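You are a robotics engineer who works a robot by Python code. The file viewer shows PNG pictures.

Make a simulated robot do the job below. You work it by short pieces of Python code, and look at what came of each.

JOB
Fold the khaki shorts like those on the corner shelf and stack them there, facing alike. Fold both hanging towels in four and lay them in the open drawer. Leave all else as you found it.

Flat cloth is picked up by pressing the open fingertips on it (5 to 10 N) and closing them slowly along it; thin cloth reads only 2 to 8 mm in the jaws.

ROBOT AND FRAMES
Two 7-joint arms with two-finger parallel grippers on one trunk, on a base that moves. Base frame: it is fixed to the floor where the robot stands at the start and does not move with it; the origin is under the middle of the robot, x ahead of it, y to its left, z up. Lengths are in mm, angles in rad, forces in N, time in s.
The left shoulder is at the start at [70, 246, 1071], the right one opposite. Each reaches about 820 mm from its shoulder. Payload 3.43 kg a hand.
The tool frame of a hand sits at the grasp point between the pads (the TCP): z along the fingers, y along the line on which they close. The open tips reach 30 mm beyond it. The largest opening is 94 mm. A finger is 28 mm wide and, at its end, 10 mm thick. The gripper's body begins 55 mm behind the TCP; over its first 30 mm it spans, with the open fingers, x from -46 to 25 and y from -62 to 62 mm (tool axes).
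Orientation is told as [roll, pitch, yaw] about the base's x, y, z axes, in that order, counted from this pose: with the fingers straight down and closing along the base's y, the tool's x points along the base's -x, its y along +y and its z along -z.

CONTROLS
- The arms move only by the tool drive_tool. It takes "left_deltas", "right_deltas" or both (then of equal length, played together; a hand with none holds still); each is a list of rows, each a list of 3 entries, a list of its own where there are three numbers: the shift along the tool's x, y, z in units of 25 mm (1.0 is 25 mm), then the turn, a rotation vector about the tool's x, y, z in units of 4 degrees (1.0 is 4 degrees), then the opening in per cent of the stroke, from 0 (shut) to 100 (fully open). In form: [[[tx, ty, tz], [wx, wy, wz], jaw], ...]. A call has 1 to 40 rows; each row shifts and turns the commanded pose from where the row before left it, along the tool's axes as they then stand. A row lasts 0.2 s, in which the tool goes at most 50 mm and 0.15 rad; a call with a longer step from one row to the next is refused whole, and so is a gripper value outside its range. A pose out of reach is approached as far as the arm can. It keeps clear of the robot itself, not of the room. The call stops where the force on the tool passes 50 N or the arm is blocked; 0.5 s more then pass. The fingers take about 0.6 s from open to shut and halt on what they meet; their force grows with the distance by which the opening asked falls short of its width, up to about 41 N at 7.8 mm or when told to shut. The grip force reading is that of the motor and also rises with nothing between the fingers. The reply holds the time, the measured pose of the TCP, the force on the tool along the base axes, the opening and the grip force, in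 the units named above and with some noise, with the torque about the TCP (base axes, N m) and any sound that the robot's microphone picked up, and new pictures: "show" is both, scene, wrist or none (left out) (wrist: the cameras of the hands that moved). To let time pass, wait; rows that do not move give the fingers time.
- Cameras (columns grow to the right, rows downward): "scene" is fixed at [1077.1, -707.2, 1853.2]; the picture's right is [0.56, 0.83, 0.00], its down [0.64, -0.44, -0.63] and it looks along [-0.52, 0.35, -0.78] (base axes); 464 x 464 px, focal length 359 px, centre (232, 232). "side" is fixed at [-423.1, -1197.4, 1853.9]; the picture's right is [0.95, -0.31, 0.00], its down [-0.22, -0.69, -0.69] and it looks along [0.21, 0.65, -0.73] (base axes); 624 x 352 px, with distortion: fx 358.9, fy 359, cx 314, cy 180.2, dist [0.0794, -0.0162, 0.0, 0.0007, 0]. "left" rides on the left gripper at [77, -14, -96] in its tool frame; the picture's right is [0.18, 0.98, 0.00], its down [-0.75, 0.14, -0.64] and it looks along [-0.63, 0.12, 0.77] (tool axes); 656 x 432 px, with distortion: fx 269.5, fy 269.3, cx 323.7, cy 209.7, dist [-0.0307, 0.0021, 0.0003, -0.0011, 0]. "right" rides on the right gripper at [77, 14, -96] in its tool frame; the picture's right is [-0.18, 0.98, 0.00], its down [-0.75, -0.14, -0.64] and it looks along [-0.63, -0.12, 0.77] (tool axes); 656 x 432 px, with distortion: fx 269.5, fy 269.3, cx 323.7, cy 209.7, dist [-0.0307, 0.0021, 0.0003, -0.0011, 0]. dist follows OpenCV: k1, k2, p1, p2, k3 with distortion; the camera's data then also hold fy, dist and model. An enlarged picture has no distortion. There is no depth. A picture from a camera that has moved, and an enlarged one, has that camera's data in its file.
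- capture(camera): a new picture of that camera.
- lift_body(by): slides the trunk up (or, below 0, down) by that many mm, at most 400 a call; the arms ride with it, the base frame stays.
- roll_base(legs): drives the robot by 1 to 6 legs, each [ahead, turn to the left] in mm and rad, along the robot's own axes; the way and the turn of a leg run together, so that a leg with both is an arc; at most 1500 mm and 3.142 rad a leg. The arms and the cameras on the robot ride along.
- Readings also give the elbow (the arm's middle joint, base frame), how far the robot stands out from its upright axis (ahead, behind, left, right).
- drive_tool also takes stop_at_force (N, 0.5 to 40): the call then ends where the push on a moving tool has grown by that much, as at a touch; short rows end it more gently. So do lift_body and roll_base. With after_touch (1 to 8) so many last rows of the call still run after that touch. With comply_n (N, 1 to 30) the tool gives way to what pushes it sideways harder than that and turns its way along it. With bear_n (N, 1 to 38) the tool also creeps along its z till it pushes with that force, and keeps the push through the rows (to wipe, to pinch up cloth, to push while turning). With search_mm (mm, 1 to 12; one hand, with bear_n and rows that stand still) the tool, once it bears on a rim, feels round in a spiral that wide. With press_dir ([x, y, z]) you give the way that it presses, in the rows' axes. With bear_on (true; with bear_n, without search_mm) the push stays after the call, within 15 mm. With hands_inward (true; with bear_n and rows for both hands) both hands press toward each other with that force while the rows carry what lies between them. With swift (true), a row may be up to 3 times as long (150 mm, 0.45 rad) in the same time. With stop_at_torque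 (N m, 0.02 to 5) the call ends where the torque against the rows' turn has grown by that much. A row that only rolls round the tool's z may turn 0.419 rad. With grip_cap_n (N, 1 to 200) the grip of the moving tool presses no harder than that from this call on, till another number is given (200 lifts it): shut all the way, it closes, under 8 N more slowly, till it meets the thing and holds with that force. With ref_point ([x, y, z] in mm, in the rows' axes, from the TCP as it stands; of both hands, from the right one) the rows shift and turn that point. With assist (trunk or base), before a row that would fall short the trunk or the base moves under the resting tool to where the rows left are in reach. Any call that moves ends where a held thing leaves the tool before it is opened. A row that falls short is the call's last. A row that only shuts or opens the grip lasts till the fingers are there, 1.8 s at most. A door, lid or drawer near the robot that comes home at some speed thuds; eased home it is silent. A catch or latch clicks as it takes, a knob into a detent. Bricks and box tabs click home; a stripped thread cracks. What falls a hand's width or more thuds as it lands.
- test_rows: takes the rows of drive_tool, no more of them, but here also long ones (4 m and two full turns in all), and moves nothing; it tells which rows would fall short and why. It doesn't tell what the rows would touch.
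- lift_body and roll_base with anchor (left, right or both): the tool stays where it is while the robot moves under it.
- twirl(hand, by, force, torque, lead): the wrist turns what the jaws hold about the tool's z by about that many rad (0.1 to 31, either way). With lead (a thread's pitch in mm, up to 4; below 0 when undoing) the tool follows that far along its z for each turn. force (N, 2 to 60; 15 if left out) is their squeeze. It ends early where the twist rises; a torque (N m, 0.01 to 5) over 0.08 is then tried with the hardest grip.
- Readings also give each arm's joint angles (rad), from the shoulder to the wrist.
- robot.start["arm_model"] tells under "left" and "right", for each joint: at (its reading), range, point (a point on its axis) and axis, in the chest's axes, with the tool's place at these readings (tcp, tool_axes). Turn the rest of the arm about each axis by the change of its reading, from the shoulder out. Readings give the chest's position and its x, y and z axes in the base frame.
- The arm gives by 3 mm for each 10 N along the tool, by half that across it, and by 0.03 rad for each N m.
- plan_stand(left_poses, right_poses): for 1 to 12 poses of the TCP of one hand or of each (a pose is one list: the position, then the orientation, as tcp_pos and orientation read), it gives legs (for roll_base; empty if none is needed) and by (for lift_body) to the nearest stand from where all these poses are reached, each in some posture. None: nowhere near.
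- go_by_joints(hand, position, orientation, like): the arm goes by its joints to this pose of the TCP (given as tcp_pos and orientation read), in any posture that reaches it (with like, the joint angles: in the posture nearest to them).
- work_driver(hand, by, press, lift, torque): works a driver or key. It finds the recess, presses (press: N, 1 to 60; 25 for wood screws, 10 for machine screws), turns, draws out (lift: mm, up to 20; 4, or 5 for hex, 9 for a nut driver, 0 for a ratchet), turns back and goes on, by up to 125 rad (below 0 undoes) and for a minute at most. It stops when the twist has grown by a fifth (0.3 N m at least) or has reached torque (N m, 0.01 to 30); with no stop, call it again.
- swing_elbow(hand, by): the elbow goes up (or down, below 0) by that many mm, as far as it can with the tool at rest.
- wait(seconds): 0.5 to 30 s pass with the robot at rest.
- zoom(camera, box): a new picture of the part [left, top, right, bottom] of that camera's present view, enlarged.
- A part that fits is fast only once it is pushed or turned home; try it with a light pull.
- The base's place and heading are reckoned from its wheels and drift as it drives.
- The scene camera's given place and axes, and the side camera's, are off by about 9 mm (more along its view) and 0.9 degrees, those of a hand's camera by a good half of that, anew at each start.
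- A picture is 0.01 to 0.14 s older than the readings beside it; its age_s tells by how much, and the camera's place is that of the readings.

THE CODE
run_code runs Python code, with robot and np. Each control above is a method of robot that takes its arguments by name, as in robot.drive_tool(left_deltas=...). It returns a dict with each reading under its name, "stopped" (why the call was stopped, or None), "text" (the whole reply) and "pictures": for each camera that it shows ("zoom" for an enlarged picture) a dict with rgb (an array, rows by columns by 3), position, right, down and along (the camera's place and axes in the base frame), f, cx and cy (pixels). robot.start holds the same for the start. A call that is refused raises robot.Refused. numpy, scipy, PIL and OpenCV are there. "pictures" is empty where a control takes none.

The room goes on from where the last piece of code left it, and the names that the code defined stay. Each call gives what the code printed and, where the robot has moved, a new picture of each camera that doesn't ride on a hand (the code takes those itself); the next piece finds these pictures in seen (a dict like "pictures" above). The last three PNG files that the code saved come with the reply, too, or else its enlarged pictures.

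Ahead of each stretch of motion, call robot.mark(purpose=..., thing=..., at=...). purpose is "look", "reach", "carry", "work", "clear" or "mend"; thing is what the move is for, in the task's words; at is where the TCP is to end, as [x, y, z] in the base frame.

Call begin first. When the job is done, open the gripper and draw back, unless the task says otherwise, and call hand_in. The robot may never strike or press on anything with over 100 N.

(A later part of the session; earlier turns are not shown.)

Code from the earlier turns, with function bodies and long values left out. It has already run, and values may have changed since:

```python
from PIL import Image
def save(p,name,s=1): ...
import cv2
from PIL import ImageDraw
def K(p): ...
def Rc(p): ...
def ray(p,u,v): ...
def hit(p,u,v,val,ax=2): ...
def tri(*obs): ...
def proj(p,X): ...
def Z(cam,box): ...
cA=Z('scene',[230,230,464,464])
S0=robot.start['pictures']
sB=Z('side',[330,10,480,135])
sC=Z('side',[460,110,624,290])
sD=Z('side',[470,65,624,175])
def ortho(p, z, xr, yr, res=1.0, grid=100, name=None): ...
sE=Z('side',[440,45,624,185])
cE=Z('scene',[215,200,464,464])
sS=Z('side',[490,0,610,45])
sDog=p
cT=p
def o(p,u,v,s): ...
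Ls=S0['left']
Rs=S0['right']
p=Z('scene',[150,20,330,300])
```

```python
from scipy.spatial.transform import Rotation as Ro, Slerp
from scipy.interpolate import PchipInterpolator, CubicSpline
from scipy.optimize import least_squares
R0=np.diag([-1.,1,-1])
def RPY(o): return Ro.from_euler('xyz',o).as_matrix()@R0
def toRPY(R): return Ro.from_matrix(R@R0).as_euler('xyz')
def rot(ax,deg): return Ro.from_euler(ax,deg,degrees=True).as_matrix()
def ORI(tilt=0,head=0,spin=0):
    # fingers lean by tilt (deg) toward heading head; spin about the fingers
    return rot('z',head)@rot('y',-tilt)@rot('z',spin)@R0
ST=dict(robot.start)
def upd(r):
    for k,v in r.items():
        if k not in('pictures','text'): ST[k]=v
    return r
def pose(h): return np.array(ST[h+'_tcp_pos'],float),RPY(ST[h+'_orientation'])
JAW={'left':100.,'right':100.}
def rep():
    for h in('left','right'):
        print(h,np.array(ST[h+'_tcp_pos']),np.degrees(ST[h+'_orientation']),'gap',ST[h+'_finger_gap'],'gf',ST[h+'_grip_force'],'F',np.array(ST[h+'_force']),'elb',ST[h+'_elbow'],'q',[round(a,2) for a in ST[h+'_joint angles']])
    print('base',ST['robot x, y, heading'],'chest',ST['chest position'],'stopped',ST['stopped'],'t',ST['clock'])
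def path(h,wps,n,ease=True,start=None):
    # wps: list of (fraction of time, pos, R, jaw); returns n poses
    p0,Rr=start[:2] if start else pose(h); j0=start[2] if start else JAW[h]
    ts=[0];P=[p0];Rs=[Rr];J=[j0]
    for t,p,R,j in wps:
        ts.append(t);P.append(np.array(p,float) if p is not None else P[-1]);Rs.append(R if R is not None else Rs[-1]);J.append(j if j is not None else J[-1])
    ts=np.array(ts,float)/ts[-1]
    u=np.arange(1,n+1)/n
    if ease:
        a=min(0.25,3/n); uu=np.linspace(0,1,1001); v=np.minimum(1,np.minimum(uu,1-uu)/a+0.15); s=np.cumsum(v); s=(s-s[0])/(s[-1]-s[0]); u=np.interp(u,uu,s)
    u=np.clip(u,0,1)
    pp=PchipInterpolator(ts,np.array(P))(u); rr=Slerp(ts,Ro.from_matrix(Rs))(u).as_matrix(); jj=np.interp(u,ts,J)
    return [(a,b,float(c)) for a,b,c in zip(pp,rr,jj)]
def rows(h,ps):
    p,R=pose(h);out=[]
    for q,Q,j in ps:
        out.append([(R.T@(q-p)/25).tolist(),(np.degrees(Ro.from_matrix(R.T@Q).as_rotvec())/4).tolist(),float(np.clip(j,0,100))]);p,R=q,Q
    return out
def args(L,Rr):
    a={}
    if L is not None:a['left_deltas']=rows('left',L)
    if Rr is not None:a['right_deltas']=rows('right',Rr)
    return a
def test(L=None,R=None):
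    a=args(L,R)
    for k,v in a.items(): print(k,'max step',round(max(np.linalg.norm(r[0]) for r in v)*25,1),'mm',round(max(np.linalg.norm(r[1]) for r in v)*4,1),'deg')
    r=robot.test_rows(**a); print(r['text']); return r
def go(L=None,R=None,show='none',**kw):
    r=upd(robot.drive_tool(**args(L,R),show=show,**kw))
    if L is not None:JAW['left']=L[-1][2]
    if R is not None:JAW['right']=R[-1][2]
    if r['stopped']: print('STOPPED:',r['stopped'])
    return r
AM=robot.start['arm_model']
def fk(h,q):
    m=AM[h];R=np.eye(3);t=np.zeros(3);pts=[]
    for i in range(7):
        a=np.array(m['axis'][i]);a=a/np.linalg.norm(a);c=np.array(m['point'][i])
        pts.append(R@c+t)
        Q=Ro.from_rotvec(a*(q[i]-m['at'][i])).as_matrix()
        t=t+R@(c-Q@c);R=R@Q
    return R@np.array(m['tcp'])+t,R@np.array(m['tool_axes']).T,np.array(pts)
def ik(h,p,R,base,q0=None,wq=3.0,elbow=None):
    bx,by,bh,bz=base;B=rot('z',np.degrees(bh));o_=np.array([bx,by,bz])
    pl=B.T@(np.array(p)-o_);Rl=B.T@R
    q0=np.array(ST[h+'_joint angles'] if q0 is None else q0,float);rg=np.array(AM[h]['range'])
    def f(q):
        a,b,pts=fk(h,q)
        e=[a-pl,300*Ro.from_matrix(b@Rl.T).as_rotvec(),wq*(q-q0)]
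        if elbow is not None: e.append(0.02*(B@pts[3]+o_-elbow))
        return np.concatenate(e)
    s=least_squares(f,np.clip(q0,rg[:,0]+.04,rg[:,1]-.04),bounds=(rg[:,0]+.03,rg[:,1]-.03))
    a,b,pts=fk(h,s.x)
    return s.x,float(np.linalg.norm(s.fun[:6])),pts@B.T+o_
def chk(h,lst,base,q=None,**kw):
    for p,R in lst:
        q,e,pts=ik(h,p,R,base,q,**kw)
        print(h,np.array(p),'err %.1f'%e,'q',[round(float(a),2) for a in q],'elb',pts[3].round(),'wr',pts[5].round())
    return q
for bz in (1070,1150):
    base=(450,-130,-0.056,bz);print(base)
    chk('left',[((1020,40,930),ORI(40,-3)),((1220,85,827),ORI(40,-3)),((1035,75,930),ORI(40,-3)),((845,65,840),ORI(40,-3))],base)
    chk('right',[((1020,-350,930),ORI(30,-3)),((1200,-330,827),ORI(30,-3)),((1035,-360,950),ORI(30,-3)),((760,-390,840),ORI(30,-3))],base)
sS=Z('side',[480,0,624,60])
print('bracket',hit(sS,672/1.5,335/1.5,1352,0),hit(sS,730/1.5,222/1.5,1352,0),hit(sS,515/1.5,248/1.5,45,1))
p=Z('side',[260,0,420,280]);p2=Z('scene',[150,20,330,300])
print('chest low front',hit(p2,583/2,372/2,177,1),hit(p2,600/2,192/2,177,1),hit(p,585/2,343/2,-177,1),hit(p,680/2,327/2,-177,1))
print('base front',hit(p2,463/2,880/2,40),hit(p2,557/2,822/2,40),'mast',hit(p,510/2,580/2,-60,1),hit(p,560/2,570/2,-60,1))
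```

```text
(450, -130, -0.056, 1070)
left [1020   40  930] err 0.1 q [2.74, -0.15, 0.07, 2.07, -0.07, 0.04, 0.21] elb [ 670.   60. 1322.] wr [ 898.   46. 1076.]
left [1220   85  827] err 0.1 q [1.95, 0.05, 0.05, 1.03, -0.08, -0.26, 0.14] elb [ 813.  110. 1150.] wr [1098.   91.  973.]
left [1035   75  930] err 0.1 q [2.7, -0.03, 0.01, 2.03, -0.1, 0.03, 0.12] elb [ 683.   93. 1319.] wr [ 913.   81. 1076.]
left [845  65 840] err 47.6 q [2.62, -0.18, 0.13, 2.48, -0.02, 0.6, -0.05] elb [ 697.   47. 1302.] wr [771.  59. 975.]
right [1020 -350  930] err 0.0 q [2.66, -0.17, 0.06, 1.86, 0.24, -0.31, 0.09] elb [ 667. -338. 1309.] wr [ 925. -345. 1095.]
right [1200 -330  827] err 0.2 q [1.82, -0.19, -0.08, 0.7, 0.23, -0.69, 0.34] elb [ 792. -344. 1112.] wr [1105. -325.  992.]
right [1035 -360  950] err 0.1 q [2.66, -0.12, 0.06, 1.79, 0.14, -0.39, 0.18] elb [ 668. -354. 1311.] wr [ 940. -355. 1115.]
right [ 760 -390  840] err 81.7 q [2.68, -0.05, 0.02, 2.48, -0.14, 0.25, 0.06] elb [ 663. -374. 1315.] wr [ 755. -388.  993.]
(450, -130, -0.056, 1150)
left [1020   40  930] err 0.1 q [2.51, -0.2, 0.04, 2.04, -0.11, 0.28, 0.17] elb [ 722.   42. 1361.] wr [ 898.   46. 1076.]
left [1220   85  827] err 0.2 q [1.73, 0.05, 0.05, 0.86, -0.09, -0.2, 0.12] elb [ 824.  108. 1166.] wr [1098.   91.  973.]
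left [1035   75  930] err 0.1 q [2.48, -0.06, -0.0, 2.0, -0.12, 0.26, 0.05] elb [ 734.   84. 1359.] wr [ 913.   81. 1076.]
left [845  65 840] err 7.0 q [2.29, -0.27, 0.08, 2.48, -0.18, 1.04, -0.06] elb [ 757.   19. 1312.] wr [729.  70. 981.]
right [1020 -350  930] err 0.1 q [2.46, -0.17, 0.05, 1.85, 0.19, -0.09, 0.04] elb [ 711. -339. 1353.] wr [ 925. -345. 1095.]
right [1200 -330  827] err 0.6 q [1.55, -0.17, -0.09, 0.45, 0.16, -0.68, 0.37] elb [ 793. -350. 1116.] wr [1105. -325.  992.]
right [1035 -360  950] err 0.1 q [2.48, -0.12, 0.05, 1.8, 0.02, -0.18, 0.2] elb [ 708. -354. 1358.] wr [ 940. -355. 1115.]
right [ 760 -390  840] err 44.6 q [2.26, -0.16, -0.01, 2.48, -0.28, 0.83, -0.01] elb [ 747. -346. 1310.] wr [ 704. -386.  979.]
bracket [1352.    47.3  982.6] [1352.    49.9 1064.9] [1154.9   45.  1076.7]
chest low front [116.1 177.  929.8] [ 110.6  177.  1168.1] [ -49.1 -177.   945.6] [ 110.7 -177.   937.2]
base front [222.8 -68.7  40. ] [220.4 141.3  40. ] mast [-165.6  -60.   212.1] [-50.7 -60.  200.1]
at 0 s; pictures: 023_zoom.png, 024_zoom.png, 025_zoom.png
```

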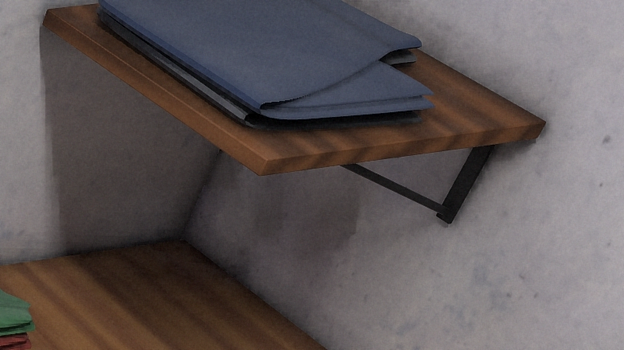

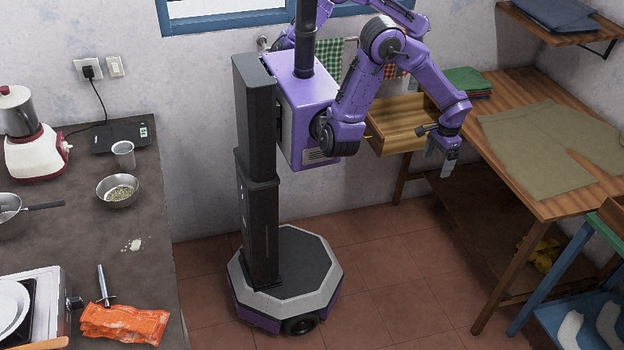

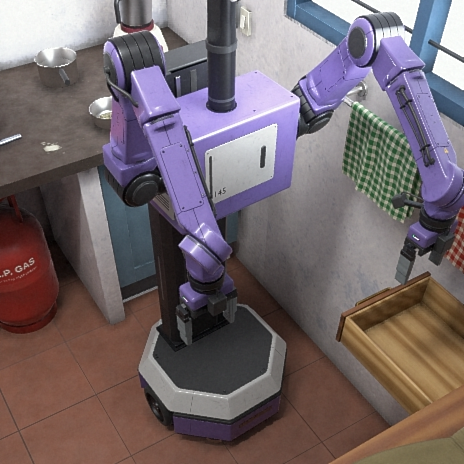

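```python
RM=rot('z',-3.2)  # room axes in base frame
def boxd(P,c0,lo,hi):
    q=(np.atleast_2d(P)-c0)@RM
    d=np.maximum(np.maximum(np.array(lo)-q,q-np.array(hi)),0);return np.linalg.norm(d,axis=1)
SH=(np.array([1020,18,1110.]),[0,0,-24],[335,400,60])
def seg(a,b,n=15): return np.linspace(a,b,n)
def clear(h,p,R,pts,box=SH):
    p=np.array(p,float)
    fo=boxd(seg(pts[4],pts[5]),*box).min()-48; wr=boxd(pts[5],*box).min()-65
    hd=boxd(seg(p-R[:,2]*55,pts[5]),*box).min()-55; el=boxd(seg(pts[3],pts[4]),*box).min()-65
    return np.array([fo,wr,hd,el])
for bx,by,bz,t in [(450,-130,1000,42),(420,-130,1000,42),(400,-130,1000,42),(420,-130,1050,42),(440,-230,1000,42),(440,-230,1050,42)]:
    base=(bx,by,-0.056,bz);print(base);q=None
    for p in [(1020,60,900),(1120,80,870),(1180,85,850),(1220,85,827),(1190,85,850),(1120,80,880),(1035,75,900)]:
        R=ORI(t,0);q,e,pts=ik('left',p,R,base,q)
        print('  ',p,'err %.1f'%e,[round(float(a),2) for a in q],pts[3].round(),clear('left',p,R,pts))
    chk('right',[((1200,-330,827),ORI(35,0))],base)
```

```text
(450, -130, -0.056, 1000)
   (1020, 60, 900) err 0.1 [2.84, -0.13, 0.04, 2.09, -0.05, -0.02, 0.24] [ 643.   67. 1266.] [ 88.8  71.8  71.2 221.7]
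   (1120, 80, 870) err 0.0 [2.51, -0.05, -0.02, 1.69, -0.07, -0.11, 0.21] [ 727.   88. 1216.] [ 27.9  15.9  25.9 132.7]
   (1180, 85, 850) err 0.0 [2.3, -0.01, -0.02, 1.38, -0.06, -0.22, 0.22] [ 769.   96. 1170.] [ 9.8 29.8 39.8 86.8]
   (1220, 85, 827) err 0.0 [2.12, 0.01, -0.01, 1.12, -0.04, -0.31, 0.23] [ 796.   99. 1125.] [14.  52.8 62.8 57. ]
   (1190, 85, 850) err 0.0 [2.27, -0.01, -0.01, 1.32, -0.05, -0.25, 0.22] [ 775.   97. 1163.] [ 6.4 29.8 39.8 80.4]
   (1120, 80, 880) err 0.0 [2.53, -0.04, -0.02, 1.68, -0.06, -0.13, 0.21] [ 723.   89. 1220.] [ 20.9   6.7  16.7 136.1]
   (1035, 75, 900) err 0.0 [2.8, -0.08, 0.01, 2.04, -0.07, -0.04, 0.21] [ 655.   81. 1263.] [ 75.6  58.6  60.7 209.5]
right [1200 -330  827] err 0.1 q [2.03, -0.19, -0.05, 0.91, 0.27, -0.6, 0.2] elb [ 777. -342. 1101.] wr [1091. -330.  983.]
(420, -130, -0.056, 1000)
   (1020, 60, 900) err 0.1 [2.76, -0.12, 0.02, 1.97, -0.05, -0.07, 0.24] [ 635.   69. 1256.] [ 88.8  71.8  71.2 227.2]
   (1120, 80, 870) err 0.0 [2.43, -0.03, -0.02, 1.54, -0.06, -0.18, 0.22] [ 715.   91. 1199.] [ 29.7  15.9  25.9 142.1]
   (1180, 85, 850) err 0.0 [2.2, 0.0, -0.01, 1.19, -0.04, -0.32, 0.23] [ 755.   99. 1146.] [16.7 29.9 39.9 97.8]
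   (1220, 85, 827) err 0.0 [1.99, 0.02, 0.01, 0.87, -0.01, -0.44, 0.24] [ 780.  102. 1090.] [27.1 52.9 62.9 71.1]
   (1190, 85, 850) err 0.0 [2.16, 0.01, -0.0, 1.12, -0.03, -0.35, 0.23] [ 760.  100. 1136.] [13.6 29.8 39.8 91.6]
   (1120, 80, 880) err 0.0 [2.45, -0.03, -0.02, 1.54, -0.05, -0.21, 0.22] [ 711.   92. 1203.] [ 21.9   6.7  16.7 145. ]
   (1035, 75, 900) err 0.0 [2.72, -0.07, -0.0, 1.92, -0.06, -0.08, 0.21] [ 647.   83. 1252.] [ 75.6  58.6  60.7 215.4]
right [1200 -330  827] err 0.4 q [1.84, -0.16, -0.07, 0.55, 0.28, -0.79, 0.28] elb [ 762. -350. 1047.] wr [1091. -330.  983.]
(400, -130, -0.056, 1000)
   (1020, 60, 900) err 0.1 [2.71, -0.11, 0.01, 1.89, -0.05, -0.1, 0.25] [ 629.   71. 1249.] [ 88.8  71.8  71.2 231.2]
   (1120, 80, 870) err 0.0 [2.37, -0.02, -0.01, 1.43, -0.05, -0.24, 0.23] [ 707.   93. 1186.] [ 30.5  15.9  25.9 148.5]
   (1180, 85, 850) err 0.0 [2.12, 0.01, 0.0, 1.05, -0.02, -0.39, 0.24] [ 746.  101. 1126.] [ 21.5  29.9  39.9 105.4]
   (1220, 85, 827) err 0.1 [1.87, 0.03, 0.04, 0.65, 0.02, -0.56, 0.26] [ 769.  102. 1056.] [39.2 52.9 62.9 84.8]
   (1190, 85, 850) err 0.0 [2.08, 0.02, 0.01, 0.97, -0.01, -0.44, 0.24] [ 751.  102. 1114.] [19.4 29.8 39.8 99.3]
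   (1120, 80, 880) err 0.0 [2.38, -0.02, -0.01, 1.43, -0.04, -0.26, 0.23] [ 703.   94. 1190.] [ 22.7   6.7  16.7 151.2]
   (1035, 75, 900) err 0.0 [2.67, -0.07, -0.01, 1.83, -0.05, -0.12, 0.21] [ 640.   84. 1244.] [ 75.6  58.6  60.7 219.7]
right [1200 -330  827] err 9.2 q [1.65, -0.14, -0.08, 0.21, 0.29, -0.96, 0.35] elb [ 746. -357.  994.] wr [1081. -331.  981.]
(420, -130, -0.056, 1050)
   (1020, 60, 900) err 0.1 [2.64, -0.15, 0.01, 1.98, -0.07, 0.08, 0.21] [ 664.   60. 1287.] [ 88.8  71.8  71.2 208.4]
   (1120, 80, 870) err 0.0 [2.32, -0.05, -0.03, 1.53, -0.08, -0.07, 0.2] [ 734.   86. 1225.] [ 26.7  15.9  25.9 127.1]
   (1180, 85, 850) err 0.0 [2.1, -0.0, -0.02, 1.17, -0.05, -0.22, 0.21] [ 769.   96. 1170.] [10.1 29.8 39.8 87.3]
   (1220, 85, 827) err 0.1 [1.88, 0.01, 0.01, 0.83, -0.02, -0.37, 0.23] [ 788.  100. 1109.] [20.  52.8 62.8 63.4]
   (1190, 85, 850) err 0.0 [2.06, 0.0, -0.01, 1.1, -0.04, -0.26, 0.22] [ 773.   97. 1160.] [ 7.2 29.8 39.8 81.8]
   (1120, 80, 880) err 0.0 [2.34, -0.05, -0.03, 1.54, -0.07, -0.09, 0.2] [ 731.   87. 1231.] [ 20.3   6.7  16.7 130.2]
   (1035, 75, 900) err 0.0 [2.6, -0.1, -0.01, 1.93, -0.08, 0.06, 0.18] [ 675.   75. 1283.] [ 75.6  58.6  60.7 197.3]
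right [1200 -330  827] err 0.5 q [1.72, -0.16, -0.09, 0.48, 0.26, -0.73, 0.27] elb [ 765. -351. 1064.] wr [1090. -330.  983.]
(440, -230, -0.056, 1000)
   (1020, 60, 900) err 0.1 [2.83, 0.16, -0.13, 2.06, -0.21, -0.03, 0.07] [ 641.   56. 1263.] [ 88.8  71.8  71.2 223.3]
   (1120, 80, 870) err 0.0 [2.5, 0.25, -0.05, 1.62, -0.2, -0.15, 0.06] [ 719.   75. 1206.] [ 29.2  15.9  25.9 138.5]
   (1180, 85, 850) err 0.0 [2.27, 0.28, 0.03, 1.29, -0.17, -0.28, 0.06] [ 760.   77. 1156.] [14.  29.8 39.8 93.5]
   (1220, 85, 827) err 0.0 [2.07, 0.28, 0.1, 1.01, -0.13, -0.38, 0.06] [ 787.   73. 1107.] [21.  52.8 62.8 64. ]
   (1190, 85, 850) err 0.0 [2.23, 0.28, 0.04, 1.23, -0.15, -0.31, 0.06] [ 766.   76. 1148.] [10.7 29.8 39.8 86.9]
   (1120, 80, 880) err 0.0 [2.52, 0.25, -0.06, 1.62, -0.18, -0.18, 0.05] [ 715.   74. 1210.] [ 21.6   6.7  16.7 141.6]
   (1035, 75, 900) err 0.0 [2.8, 0.21, -0.14, 1.99, -0.2, -0.07, 0.03] [ 650.   69. 1256.] [ 75.6  58.6  60.7 213.2]
right [1200 -330  827] err 0.3 q [1.88, -0.36, -0.11, 0.61, 0.26, -0.78, 0.49] elb [ 770. -397. 1055.] wr [1091. -330.  983.]
(440, -230, -0.056, 1050)
   (1020, 60, 900) err 0.1 [2.7, 0.16, -0.13, 2.07, -0.26, 0.13, 0.04] [ 674.   53. 1296.] [ 88.8  71.8  71.1 202.5]
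   (1120, 80, 870) err 0.0 [2.38, 0.25, -0.05, 1.61, -0.24, -0.03, 0.04] [ 741.   74. 1233.] [ 25.8  15.9  25.9 122.4]
   (1180, 85, 850) err 0.0 [2.16, 0.28, 0.04, 1.27, -0.21, -0.18, 0.05] [ 775.   78. 1180.] [ 7.1 29.8 39.8 82. ]
   (1220, 85, 827) err 0.0 [1.95, 0.28, 0.13, 0.97, -0.17, -0.3, 0.04] [ 797.   74. 1127.] [13.3 52.8 62.8 56.1]
   (1190, 85, 850) err 0.0 [2.13, 0.28, 0.06, 1.21, -0.19, -0.21, 0.05] [ 780.   77. 1172.] [ 4.  29.8 39.8 76.2]
   (1120, 80, 880) err 0.0 [2.41, 0.25, -0.05, 1.62, -0.21, -0.06, 0.03] [ 737.   74. 1238.] [ 19.8   6.7  16.7 125.9]
   (1035, 75, 900) err 0.0 [2.67, 0.21, -0.14, 2.0, -0.24, 0.09, -0.01] [ 681.   69. 1288.] [ 75.6  58.6  60.7 193.8]
right [1200 -330  827] err 0.4 q [1.76, -0.36, -0.15, 0.55, 0.23, -0.72, 0.49] elb [ 774. -397. 1073.] wr [1091. -330.  983.]
at 0 s; pictures: none, as the robot has not moved
```

```python
def odo(legs,s=None):
    x,y,h=s if s is not None else ST['robot x, y, heading']
    for a,t in legs:
        if abs(t)<1e-6: x+=a*np.cos(h);y+=a*np.sin(h)
        else: r=a/t;x+=r*(np.sin(h+t)-np.sin(h));y-=r*(np.cos(h+t)-np.cos(h));h+=t
    return np.array([x,y,h])
def scurve(tx,ty,th,a0=200,t0=-0.5):
    h0=ST['robot x, y, heading'][2]
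    f=lambda v:(odo([[v[0],v[1]],[v[0],th-h0-v[1]]])[:2]-[tx,ty])
    v=least_squares(f,[a0,t0]).x
    return [[float(v[0]),float(v[1])],[float(v[0]),float(th-h0-v[1])]]
legs=scurve(425,-140,0.04);print(legs,odo(legs))
robot.mark(purpose='reach',thing='khaki shorts',at=[1030,60,905])
upd(robot.lift_body(by=-65));rep()
L=path('left',[(1,(612,175,905),ORI(55,-2.3),90)],10)
Rr=path('right',[(1,(615,-228,950),ORI(42,-2.3),80)],10)
test(L,Rr)
go(L,Rr);rep()
```

```text
[[228.32908703389865, -0.675296112950631], [228.32908703389865, 0.714296112950631]] [ 425. -140.    0.]
left [544.3 177.7 897.7] [ 0.  -0.1  0.1] gap 94.1 gf 0.0 F [-0.1 -0.5  0.3] elb [248.0, 235.0, 1236.0] q [2.58, -0.02, 0.17, 1.56, 0.25, -1.2, 0.53]
right [ 406.4 -283.   879.2] [ 0.  -0.1  0. ] gap 94.1 gf 0.1 F [ 0.  -0.2 -0.3] elb [151.0, -252.0, 1285.0] q [2.96, 0.01, -0.11, 2.18, 0.26, -0.91, 0.12]
base [1.2, 3.7, 0.001] chest [-0.1, -0.0, 1005.8] stopped None t 1.4
left_deltas max step 8.3 mm 6.7 deg
right_deltas max step 27.7 mm 5.1 deg
every row is in reach
left [612.  175.1 903.8] [  0.2 -54.9  -2.7] gap 84.2 gf 0.1 F [ 0.7  0.2 -0.1] elb [216.0, 175.0, 1248.0] q [2.7, -0.24, 0.06, 1.99, -0.13, 0.3, 0.2]
right [ 615.1 -227.5  948.8] [  0.2 -41.8  -2.5] gap 74.9 gf 0.0 F [0.7 0.1 1.2] elb [201.0, -216.0, 1264.0] q [2.77, -0.11, -0.0, 1.84, 0.19, -0.24, 0.06]
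base [1.2, 3.7, 0.001] chest [0.2, 0.2, 1005.9] stopped None t 3.8
at 4 s; pictures: scene, side
```

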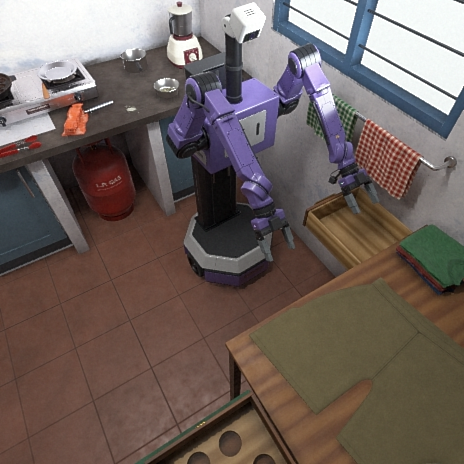

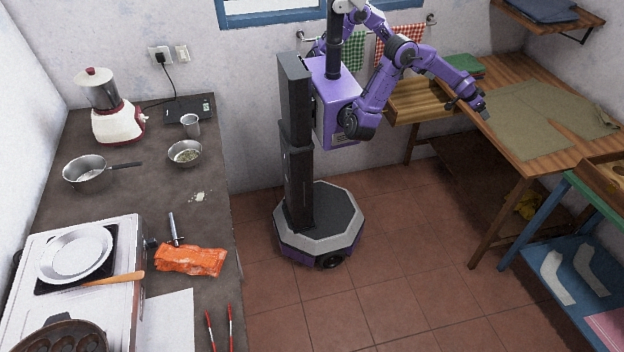

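```python
def cap(c): return robot.capture(camera=c)['pictures'][c]
def flip(p,name,s=1.5):
    im=Image.fromarray(np.asarray(p['rgb']).astype('uint8')).rotate(180);im.resize((int(im.width*s),int(im.height*s)),Image.LANCZOS).save(name)
l1=cap('left');r1=cap('right')
save(l1,'a.png',1.6);save(r1,'b.png',1.6)
tw_side=Z('side',[350,5,450,85]); tw_scene=Z('scene',[295,60,455,220]); save(tw_side,'c.png',1.6)
print(l1['position'],r1['position'])
```

```text
[487.6 165.9 896. ] [ 493.5 -208.6  970.5]
at 4 s; pictures: a.png, b.png, c.png
```

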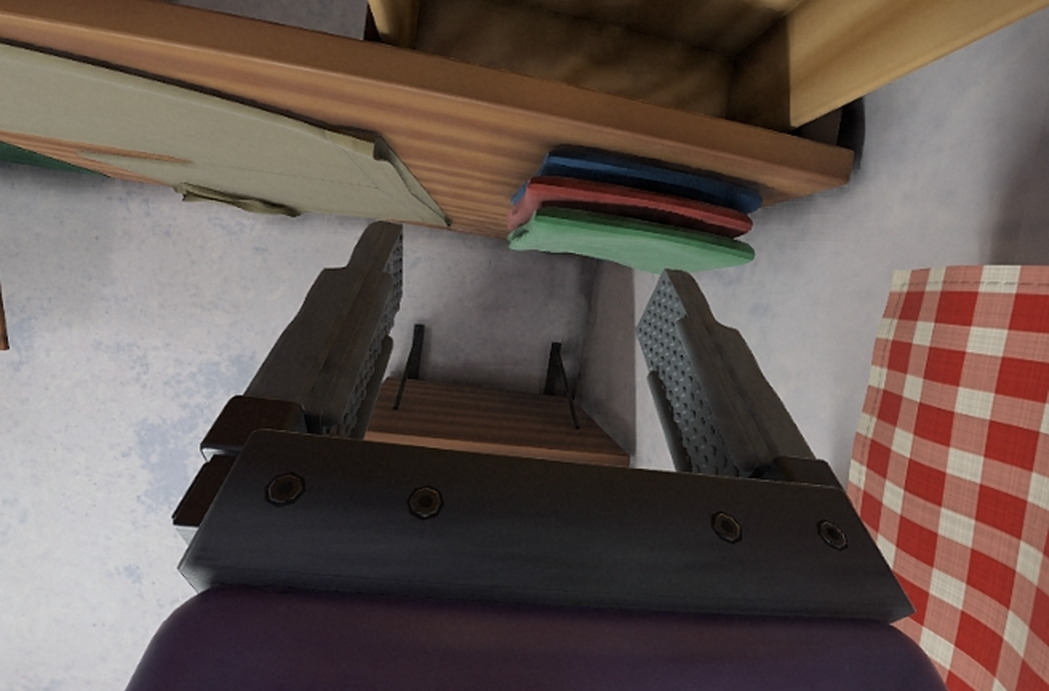

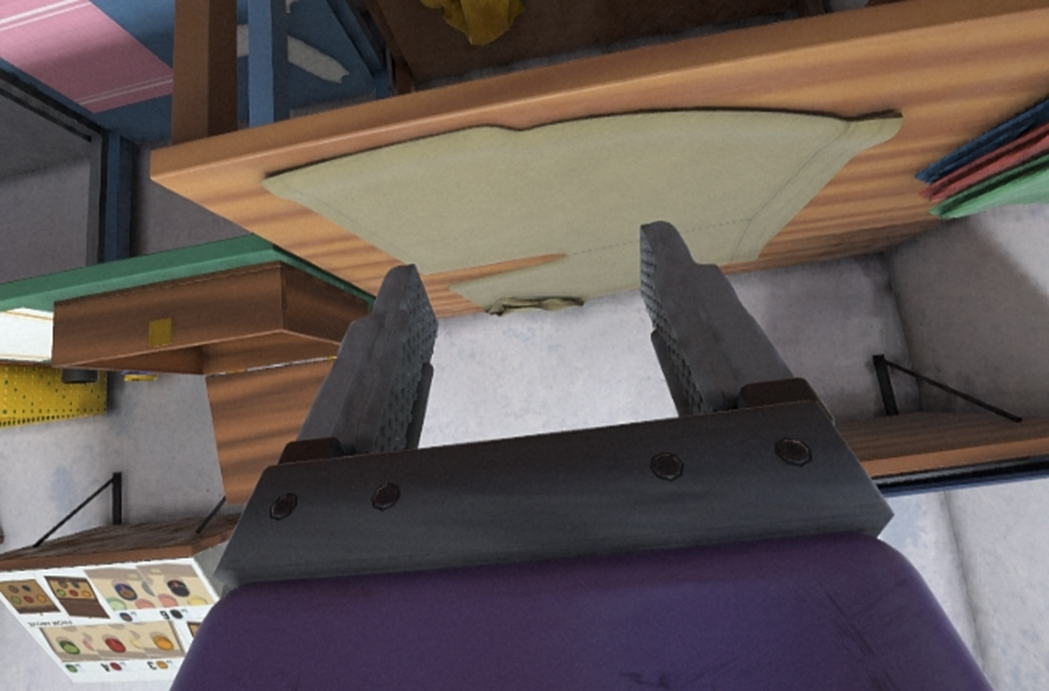

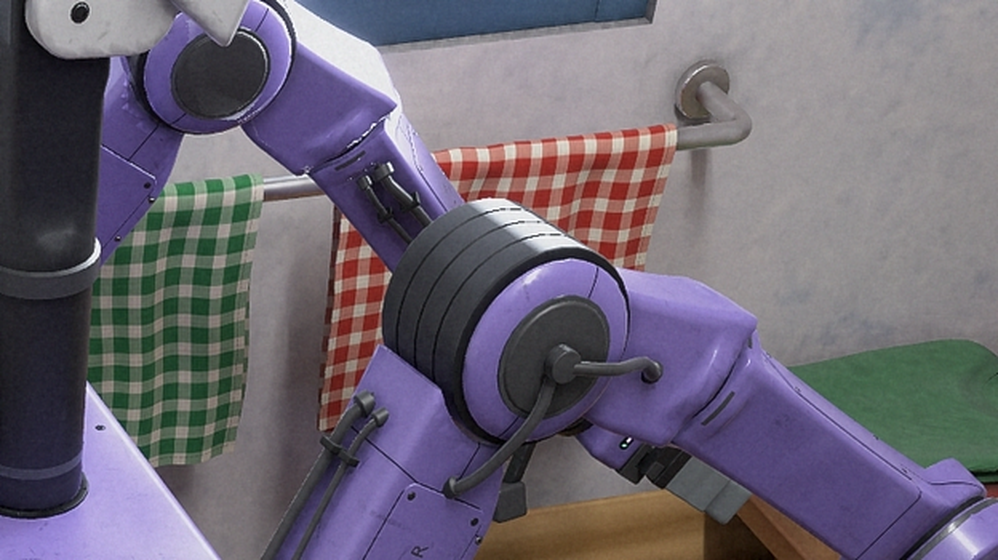

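```python
print('shelf FL bottom',tri(o(l1,629,455,1.6),o(sS,65,38,1.5)))
print('bracket bottom',tri(o(l1,420,325,1.6),o(sS,672,335,1.5)))
print('bracket2 bottom',tri(o(l1,555,343,1.6),o(r1,879,356,1.6)))
print('shelf back right bottom',tri(o(l1,385,378,1.6),o(sS,808,208,1.5)))
print('table FR top corner',tri(o(r1,152,178,1.6),o(sC,655,205,1.6)))
print('near hem outer',tri(o(r1,264,181,1.6),(cA,38,209),o(sD,411,493,1.6)))
print('crotch',tri(o(r1,566,257,1.6),(cA,281,297),o(sD,529,277,1.6),o(l1,192,162,1.6)))
print('far waist',tri(o(l1,449,225,1.6),o(sD,466,69,1.6),o(r1,760,260,1.6)))
print('near waist',tri(o(l1,378,155,1.6),o(sD,161,149,1.6),o(r1,900,118,1.6),(cA,301,94)))
print('far hem inner',tri(o(r1,450,288,1.6),(cA,210,412),o(sD,727,391,1.6)))
print('red TR',tri(o(tw_side,677,126,1.6),o(cT,815,614,2.2)),'right mount',tri(o(tw_side,703,90,1.6),o(cT,990,652,2.2)))
save(tw_scene,'c.png',2.2)
zr=Z('right',[270,170,400,215]);save(zr,'a.png',1.6)
zs=Z('right',[530,240,656,325]);save(zs,'b.png',1.6)
```

```text
shelf FL bottom (array([1053.1,  395. , 1089.6]), [12.6, 12.6])
bracket bottom (array([1348.7,   39.7,  976. ]), [9.8, 9.8])
bracket2 bottom (array([1369.8,  310. ,  970.1]), [3.2, 3.2])
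shelf back right bottom (array([1340.4,  -12. , 1090.6]), [11.7, 11.7])
table FR top corner (array([ 712.2, -478.3,  790.5]), [1.4, 1.4])
near hem outer (array([ 738.9, -412. ,  797.1]), [0.9, 0.6, 1.0])
crotch (array([1038.1, -210.5,  793.5]), [10.1, 9.3, 7.1, 8.9])
far waist (array([1213.5,   85.3,  797.8]), [12.4, 15.5, 4.4])
near waist (array([832.9,  66.7, 802.1]), [3.3, 6.4, 15.7, 12.1])
far hem inner (array([1087.1, -391.4,  795. ]), [5.3, 2.8, 3.1])
red TR (array([ 655.2,  348.1, 1081.9]), [2.2, 2.2]) right mount (array([ 718.9,  416.1, 1070.3]), [0.6, 0.6])
at 4 s; pictures: c.png, a.png, b.png
```

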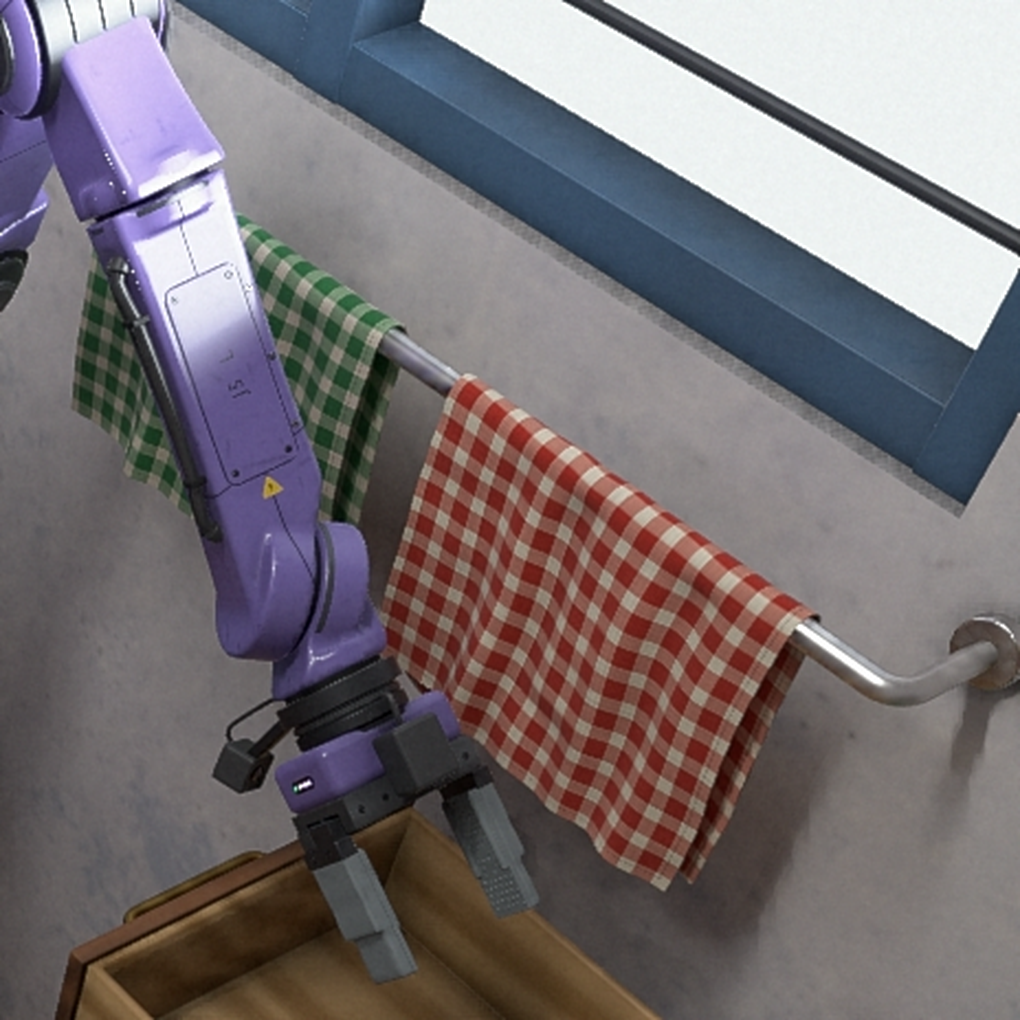

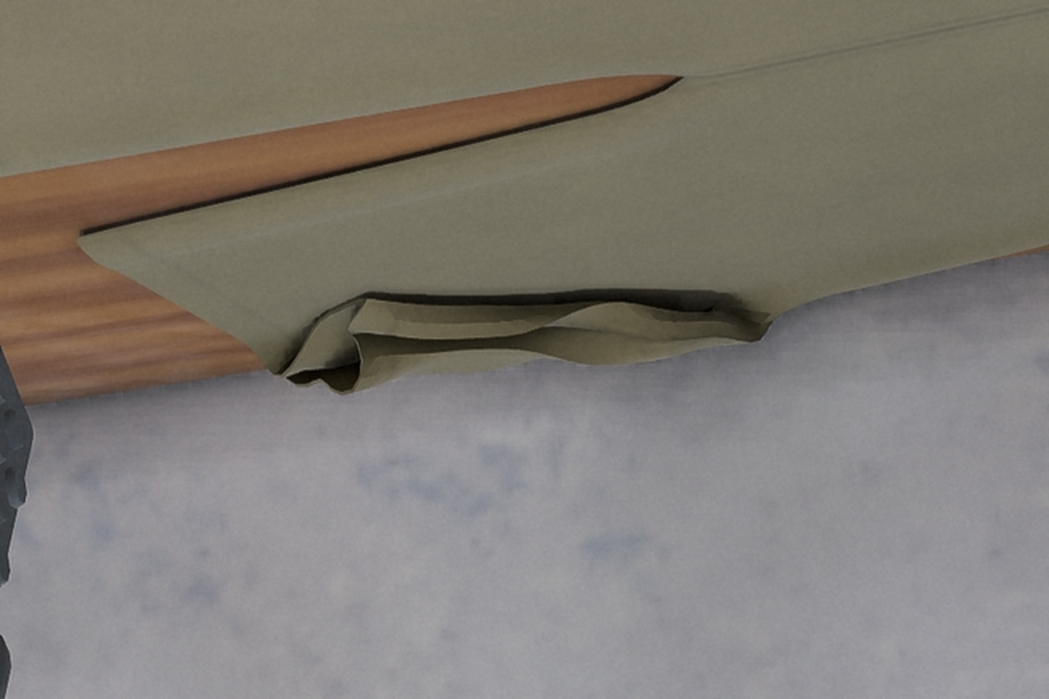

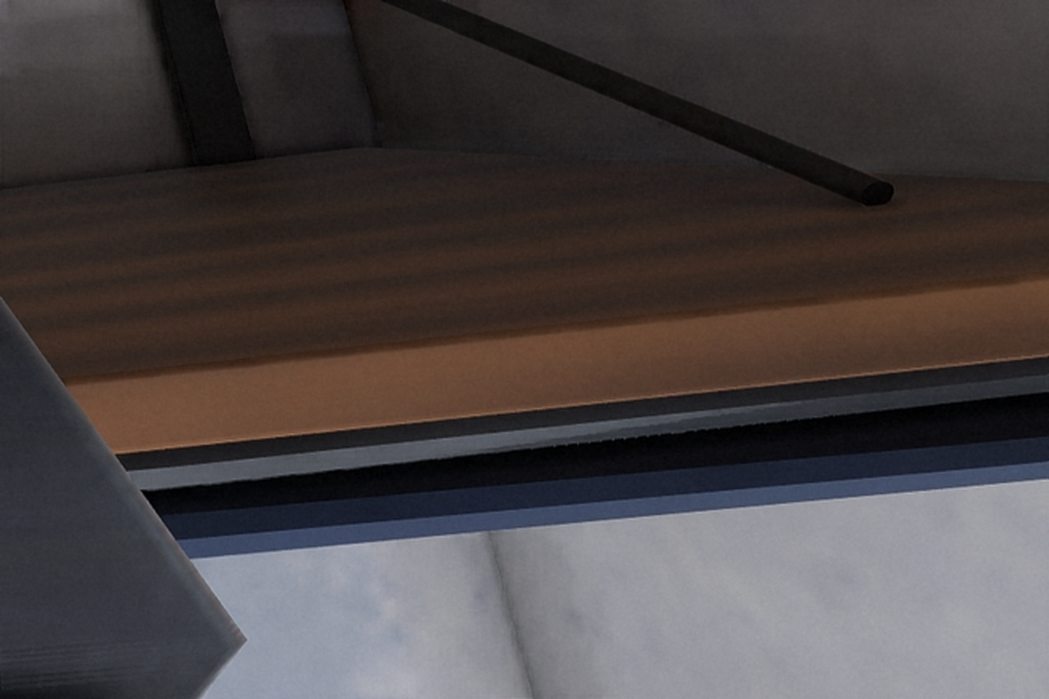

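```python
robot.mark(purpose='reach',thing='khaki shorts',at=[1030,60,905])
r=upd(robot.roll_base(legs=legs));rep()
l2=cap('left');r2=cap('right')
flip(l2,'a.png',1.6);flip(r2,'b.png',1.6)
```

```text
left [1013.3   57.8  903.2] [  0.4 -54.9  -0.3] gap 84.2 gf 0.1 F [ 1.3  0.5 -0.5] elb [617.0, 40.0, 1247.0] q [2.71, -0.26, 0.06, 1.99, -0.12, 0.3, 0.2]
right [1030.8 -344.8  948.1] [  0.2 -41.8  -0.5] gap 74.9 gf 0.0 F [ 0.  -0.2  0.3] elb [616.0, -348.0, 1264.0] q [2.77, -0.1, -0.0, 1.84, 0.19, -0.24, 0.06]
base [407.3, -140.8, 0.038] chest [408.6, -138.5, 1005.9] stopped None t 8.3
at 8 s; pictures: scene, side, a.png, b.png
```

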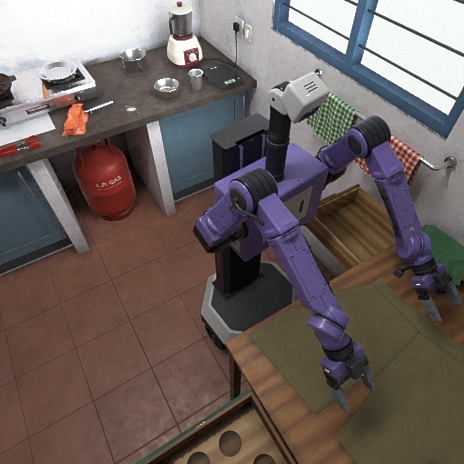

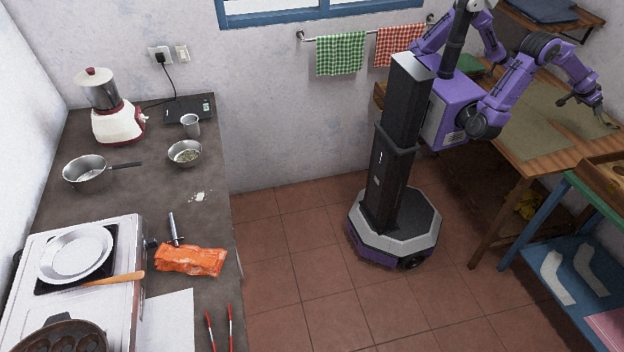

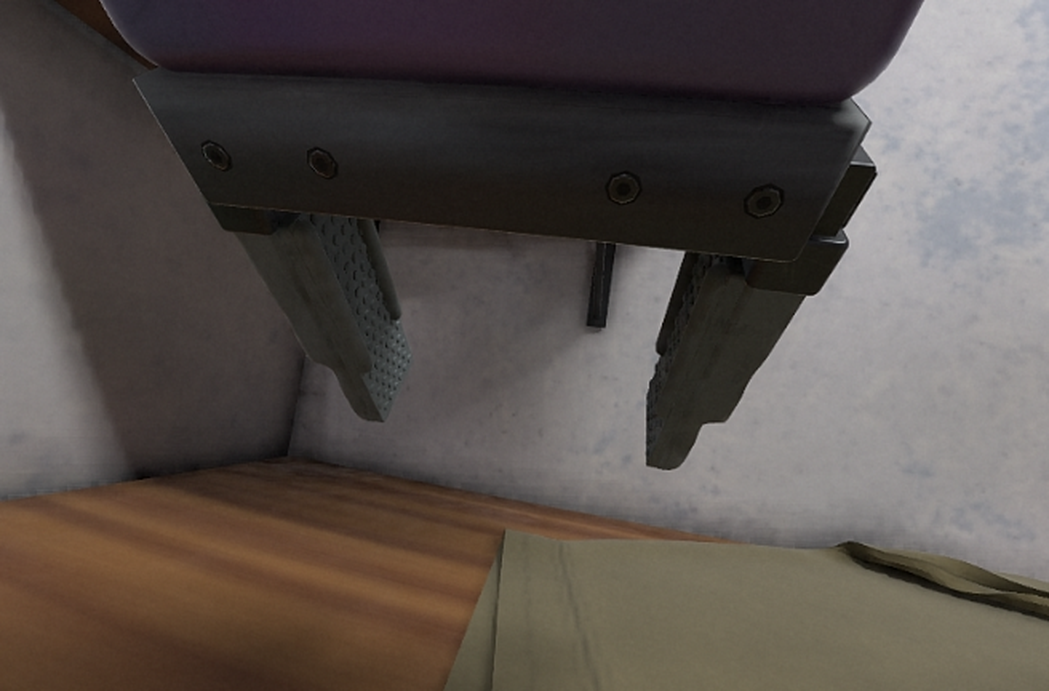

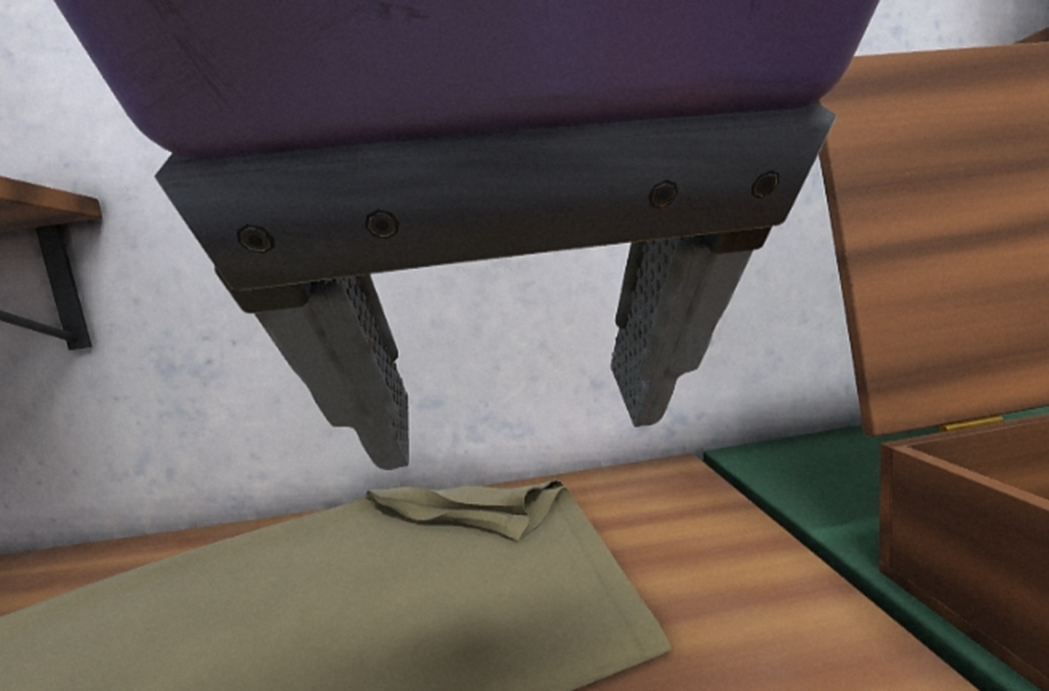

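```python
def uf(p,u,v,s=1.6):
    H,W=p['rgb'].shape[:2]; return (p,W-1-u/s,H-1-v/s)
zr=Z('right',[290,80,440,145]);flip(zr,'a.png',1.6)
zl=Z('left',[0,20,150,110]);flip(zl,'b.png',1.6)
print('far waist',hit(*uf(l2,506,529),797),hit(*o(sD,466,69,1.6),797))
print('waist band seam',hit(*uf(l2,562,541),797),'top layer edge',hit(*uf(l2,495,688),797),'bottom layer edge',hit(*uf(l2,445,688),794))
print('far hem inner',hit(*uf(r2,671,651),796),hit(cA,210,412,796),hit(*o(sD,727,391,1.6),796))
print('table BR corner',hit(*uf(r2,697,454),791),'wall corner',hit(*uf(l2,288,457),791))
print('bracket bottom',tri(uf(l2,596,326),uf(r2,80,348)),tri(uf(l2,596,326),o(sS,672,335,1.5)))
print('shelf back right',tri(uf(r2,102,200),o(sS,818,183,1.5)))
print('tip',tri(uf(r2,517,541),o(sDog,472,412,1.7)))
# fingertips in the fixed cameras
def tips(h,dz=30):
    p,R=pose(h);g=ST[h+'_finger_gap']/2
    return [p+R@np.array([x,s*g,dz]) for s in(-1,1) for x in(-14,14)]
def overlay(p,pts,name,s=2,fl=False):
    im=Image.fromarray(np.asarray(p['rgb']).astype('uint8'));im=im.resize((int(im.width*s),int(im.height*s)),Image.LANCZOS);d=ImageDraw.Draw(im)
    for u,v in (proj(p,pts)+0.5)*s: d.ellipse([u-3,v-3,u+3,v+3],outline=(255,0,0))
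    if fl: im=im.rotate(180)
    im.save(name)
zc=Z('scene',[310,260,464,430]);overlay(zc,tips('left')+tips('right'),'c.png',2)
print(proj(l2,tips('left')),[uf(l2,*a)[1:] for a in[(647,467),(385,421)]])
print(proj(r2,tips('right')),[uf(r2,*a)[1:] for a in[(633,426),(408,466)]])
```

```text
far waist [1189.6   77.6  797. ] [1235.7  110.8  797. ]
waist band seam [1186.5   38.9  797. ] top layer edge [1034.4   55.8  797. ] bottom layer edge [1033.4   72.   794. ]
far hem inner [1073.8 -398.3  796. ] [1089.1 -389.7  796. ] [1088.5 -388.2  796. ]
table BR corner [1279.4 -525.5  791. ] wall corner [1294.2  316.8  791. ]
bracket bottom (array([1347.8,   32.1,  969.6]), [0.2, 0.2]) (array([1349.4,   38.4,  977.2]), [9.6, 9.6])
shelf back right (array([1371.5,    8.4, 1105.1]), [8.7, 8.7])
tip (array([1173.9, -338.1,  812. ]), [6.2, 6.2])
[[246.1 181. ]
 [246.2 135.1]
 [388.7 202.4]
 [406.  162.2]] [(250.625, 139.125), (414.375, 167.875)]
[[267.  199.6]
 [250.5 158.9]
 [393.6 180.2]
 [392.3 134.4]] [(259.375, 164.75), (400.0, 139.75)]
at 8 s; pictures: a.png, b.png, c.png
```

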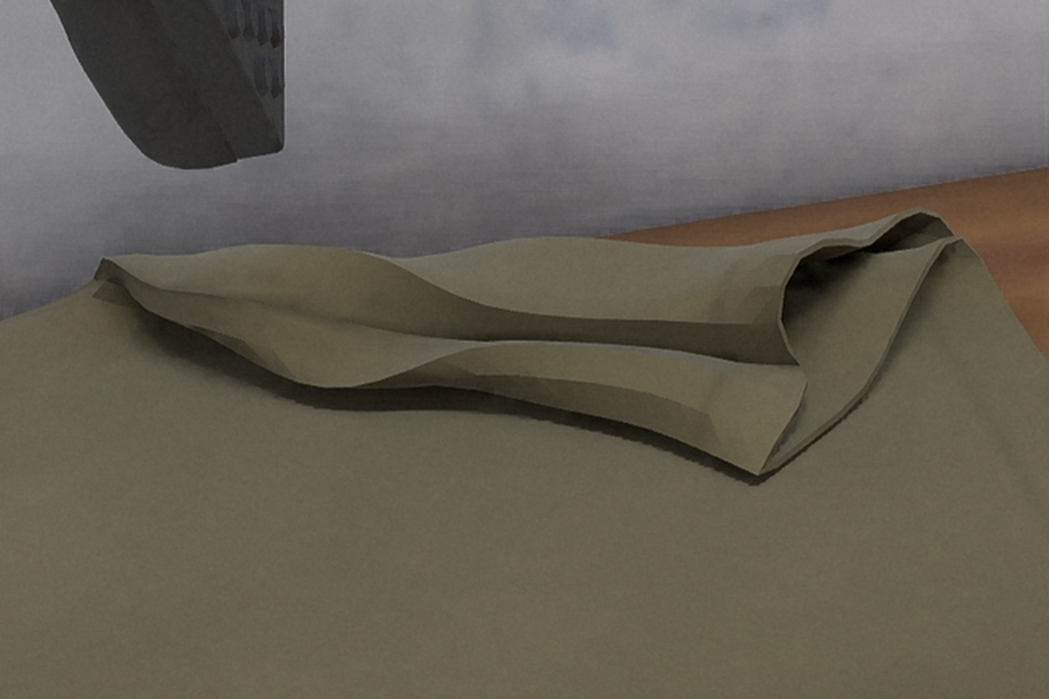

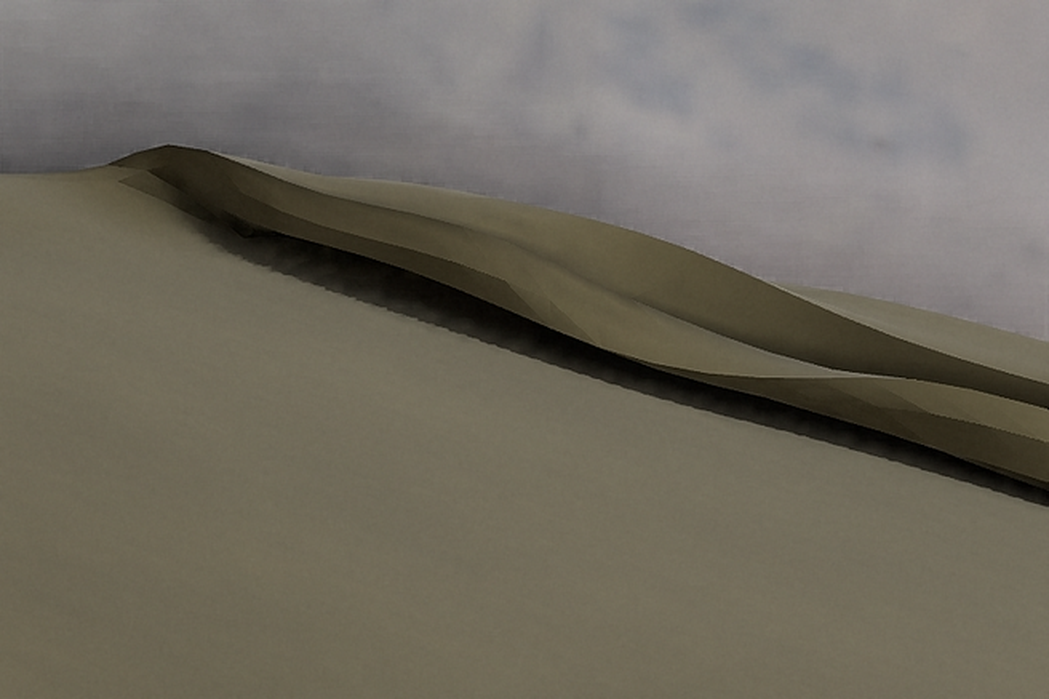

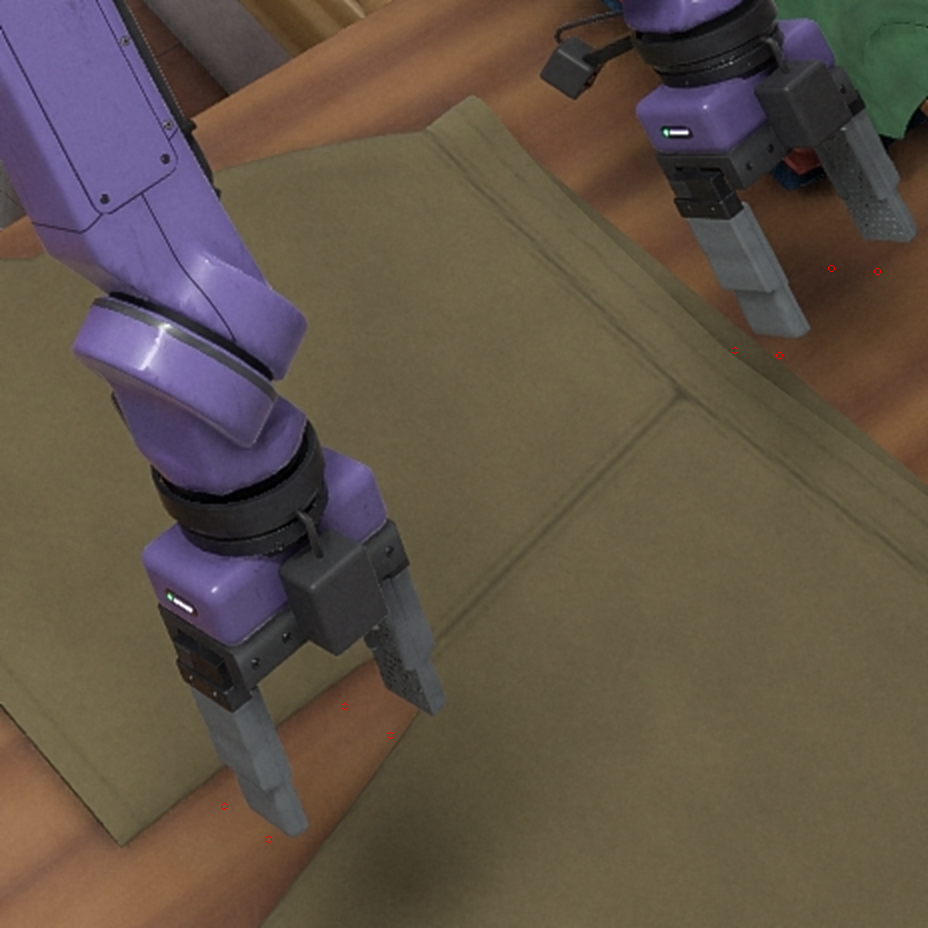

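```python
zs2=Z('side',[575,85,624,140]);overlay(zs2,tips('right'),'a.png',1.6)
tipsL2=tips('left');tipsR2=tips('right')
poses2={h:pose(h) for h in('left','right')};gaps2={h:ST[h+'_finger_gap'] for h in('left','right')}
zt_side=Z('side',[290,10,445,95]);save(zt_side,'b.png',1.7)
zt_scene=Z('scene',[295,60,455,220]);save(zt_scene,'c.png',2)
```

```text
at 8 s; pictures: a.png, b.png, c.png
```

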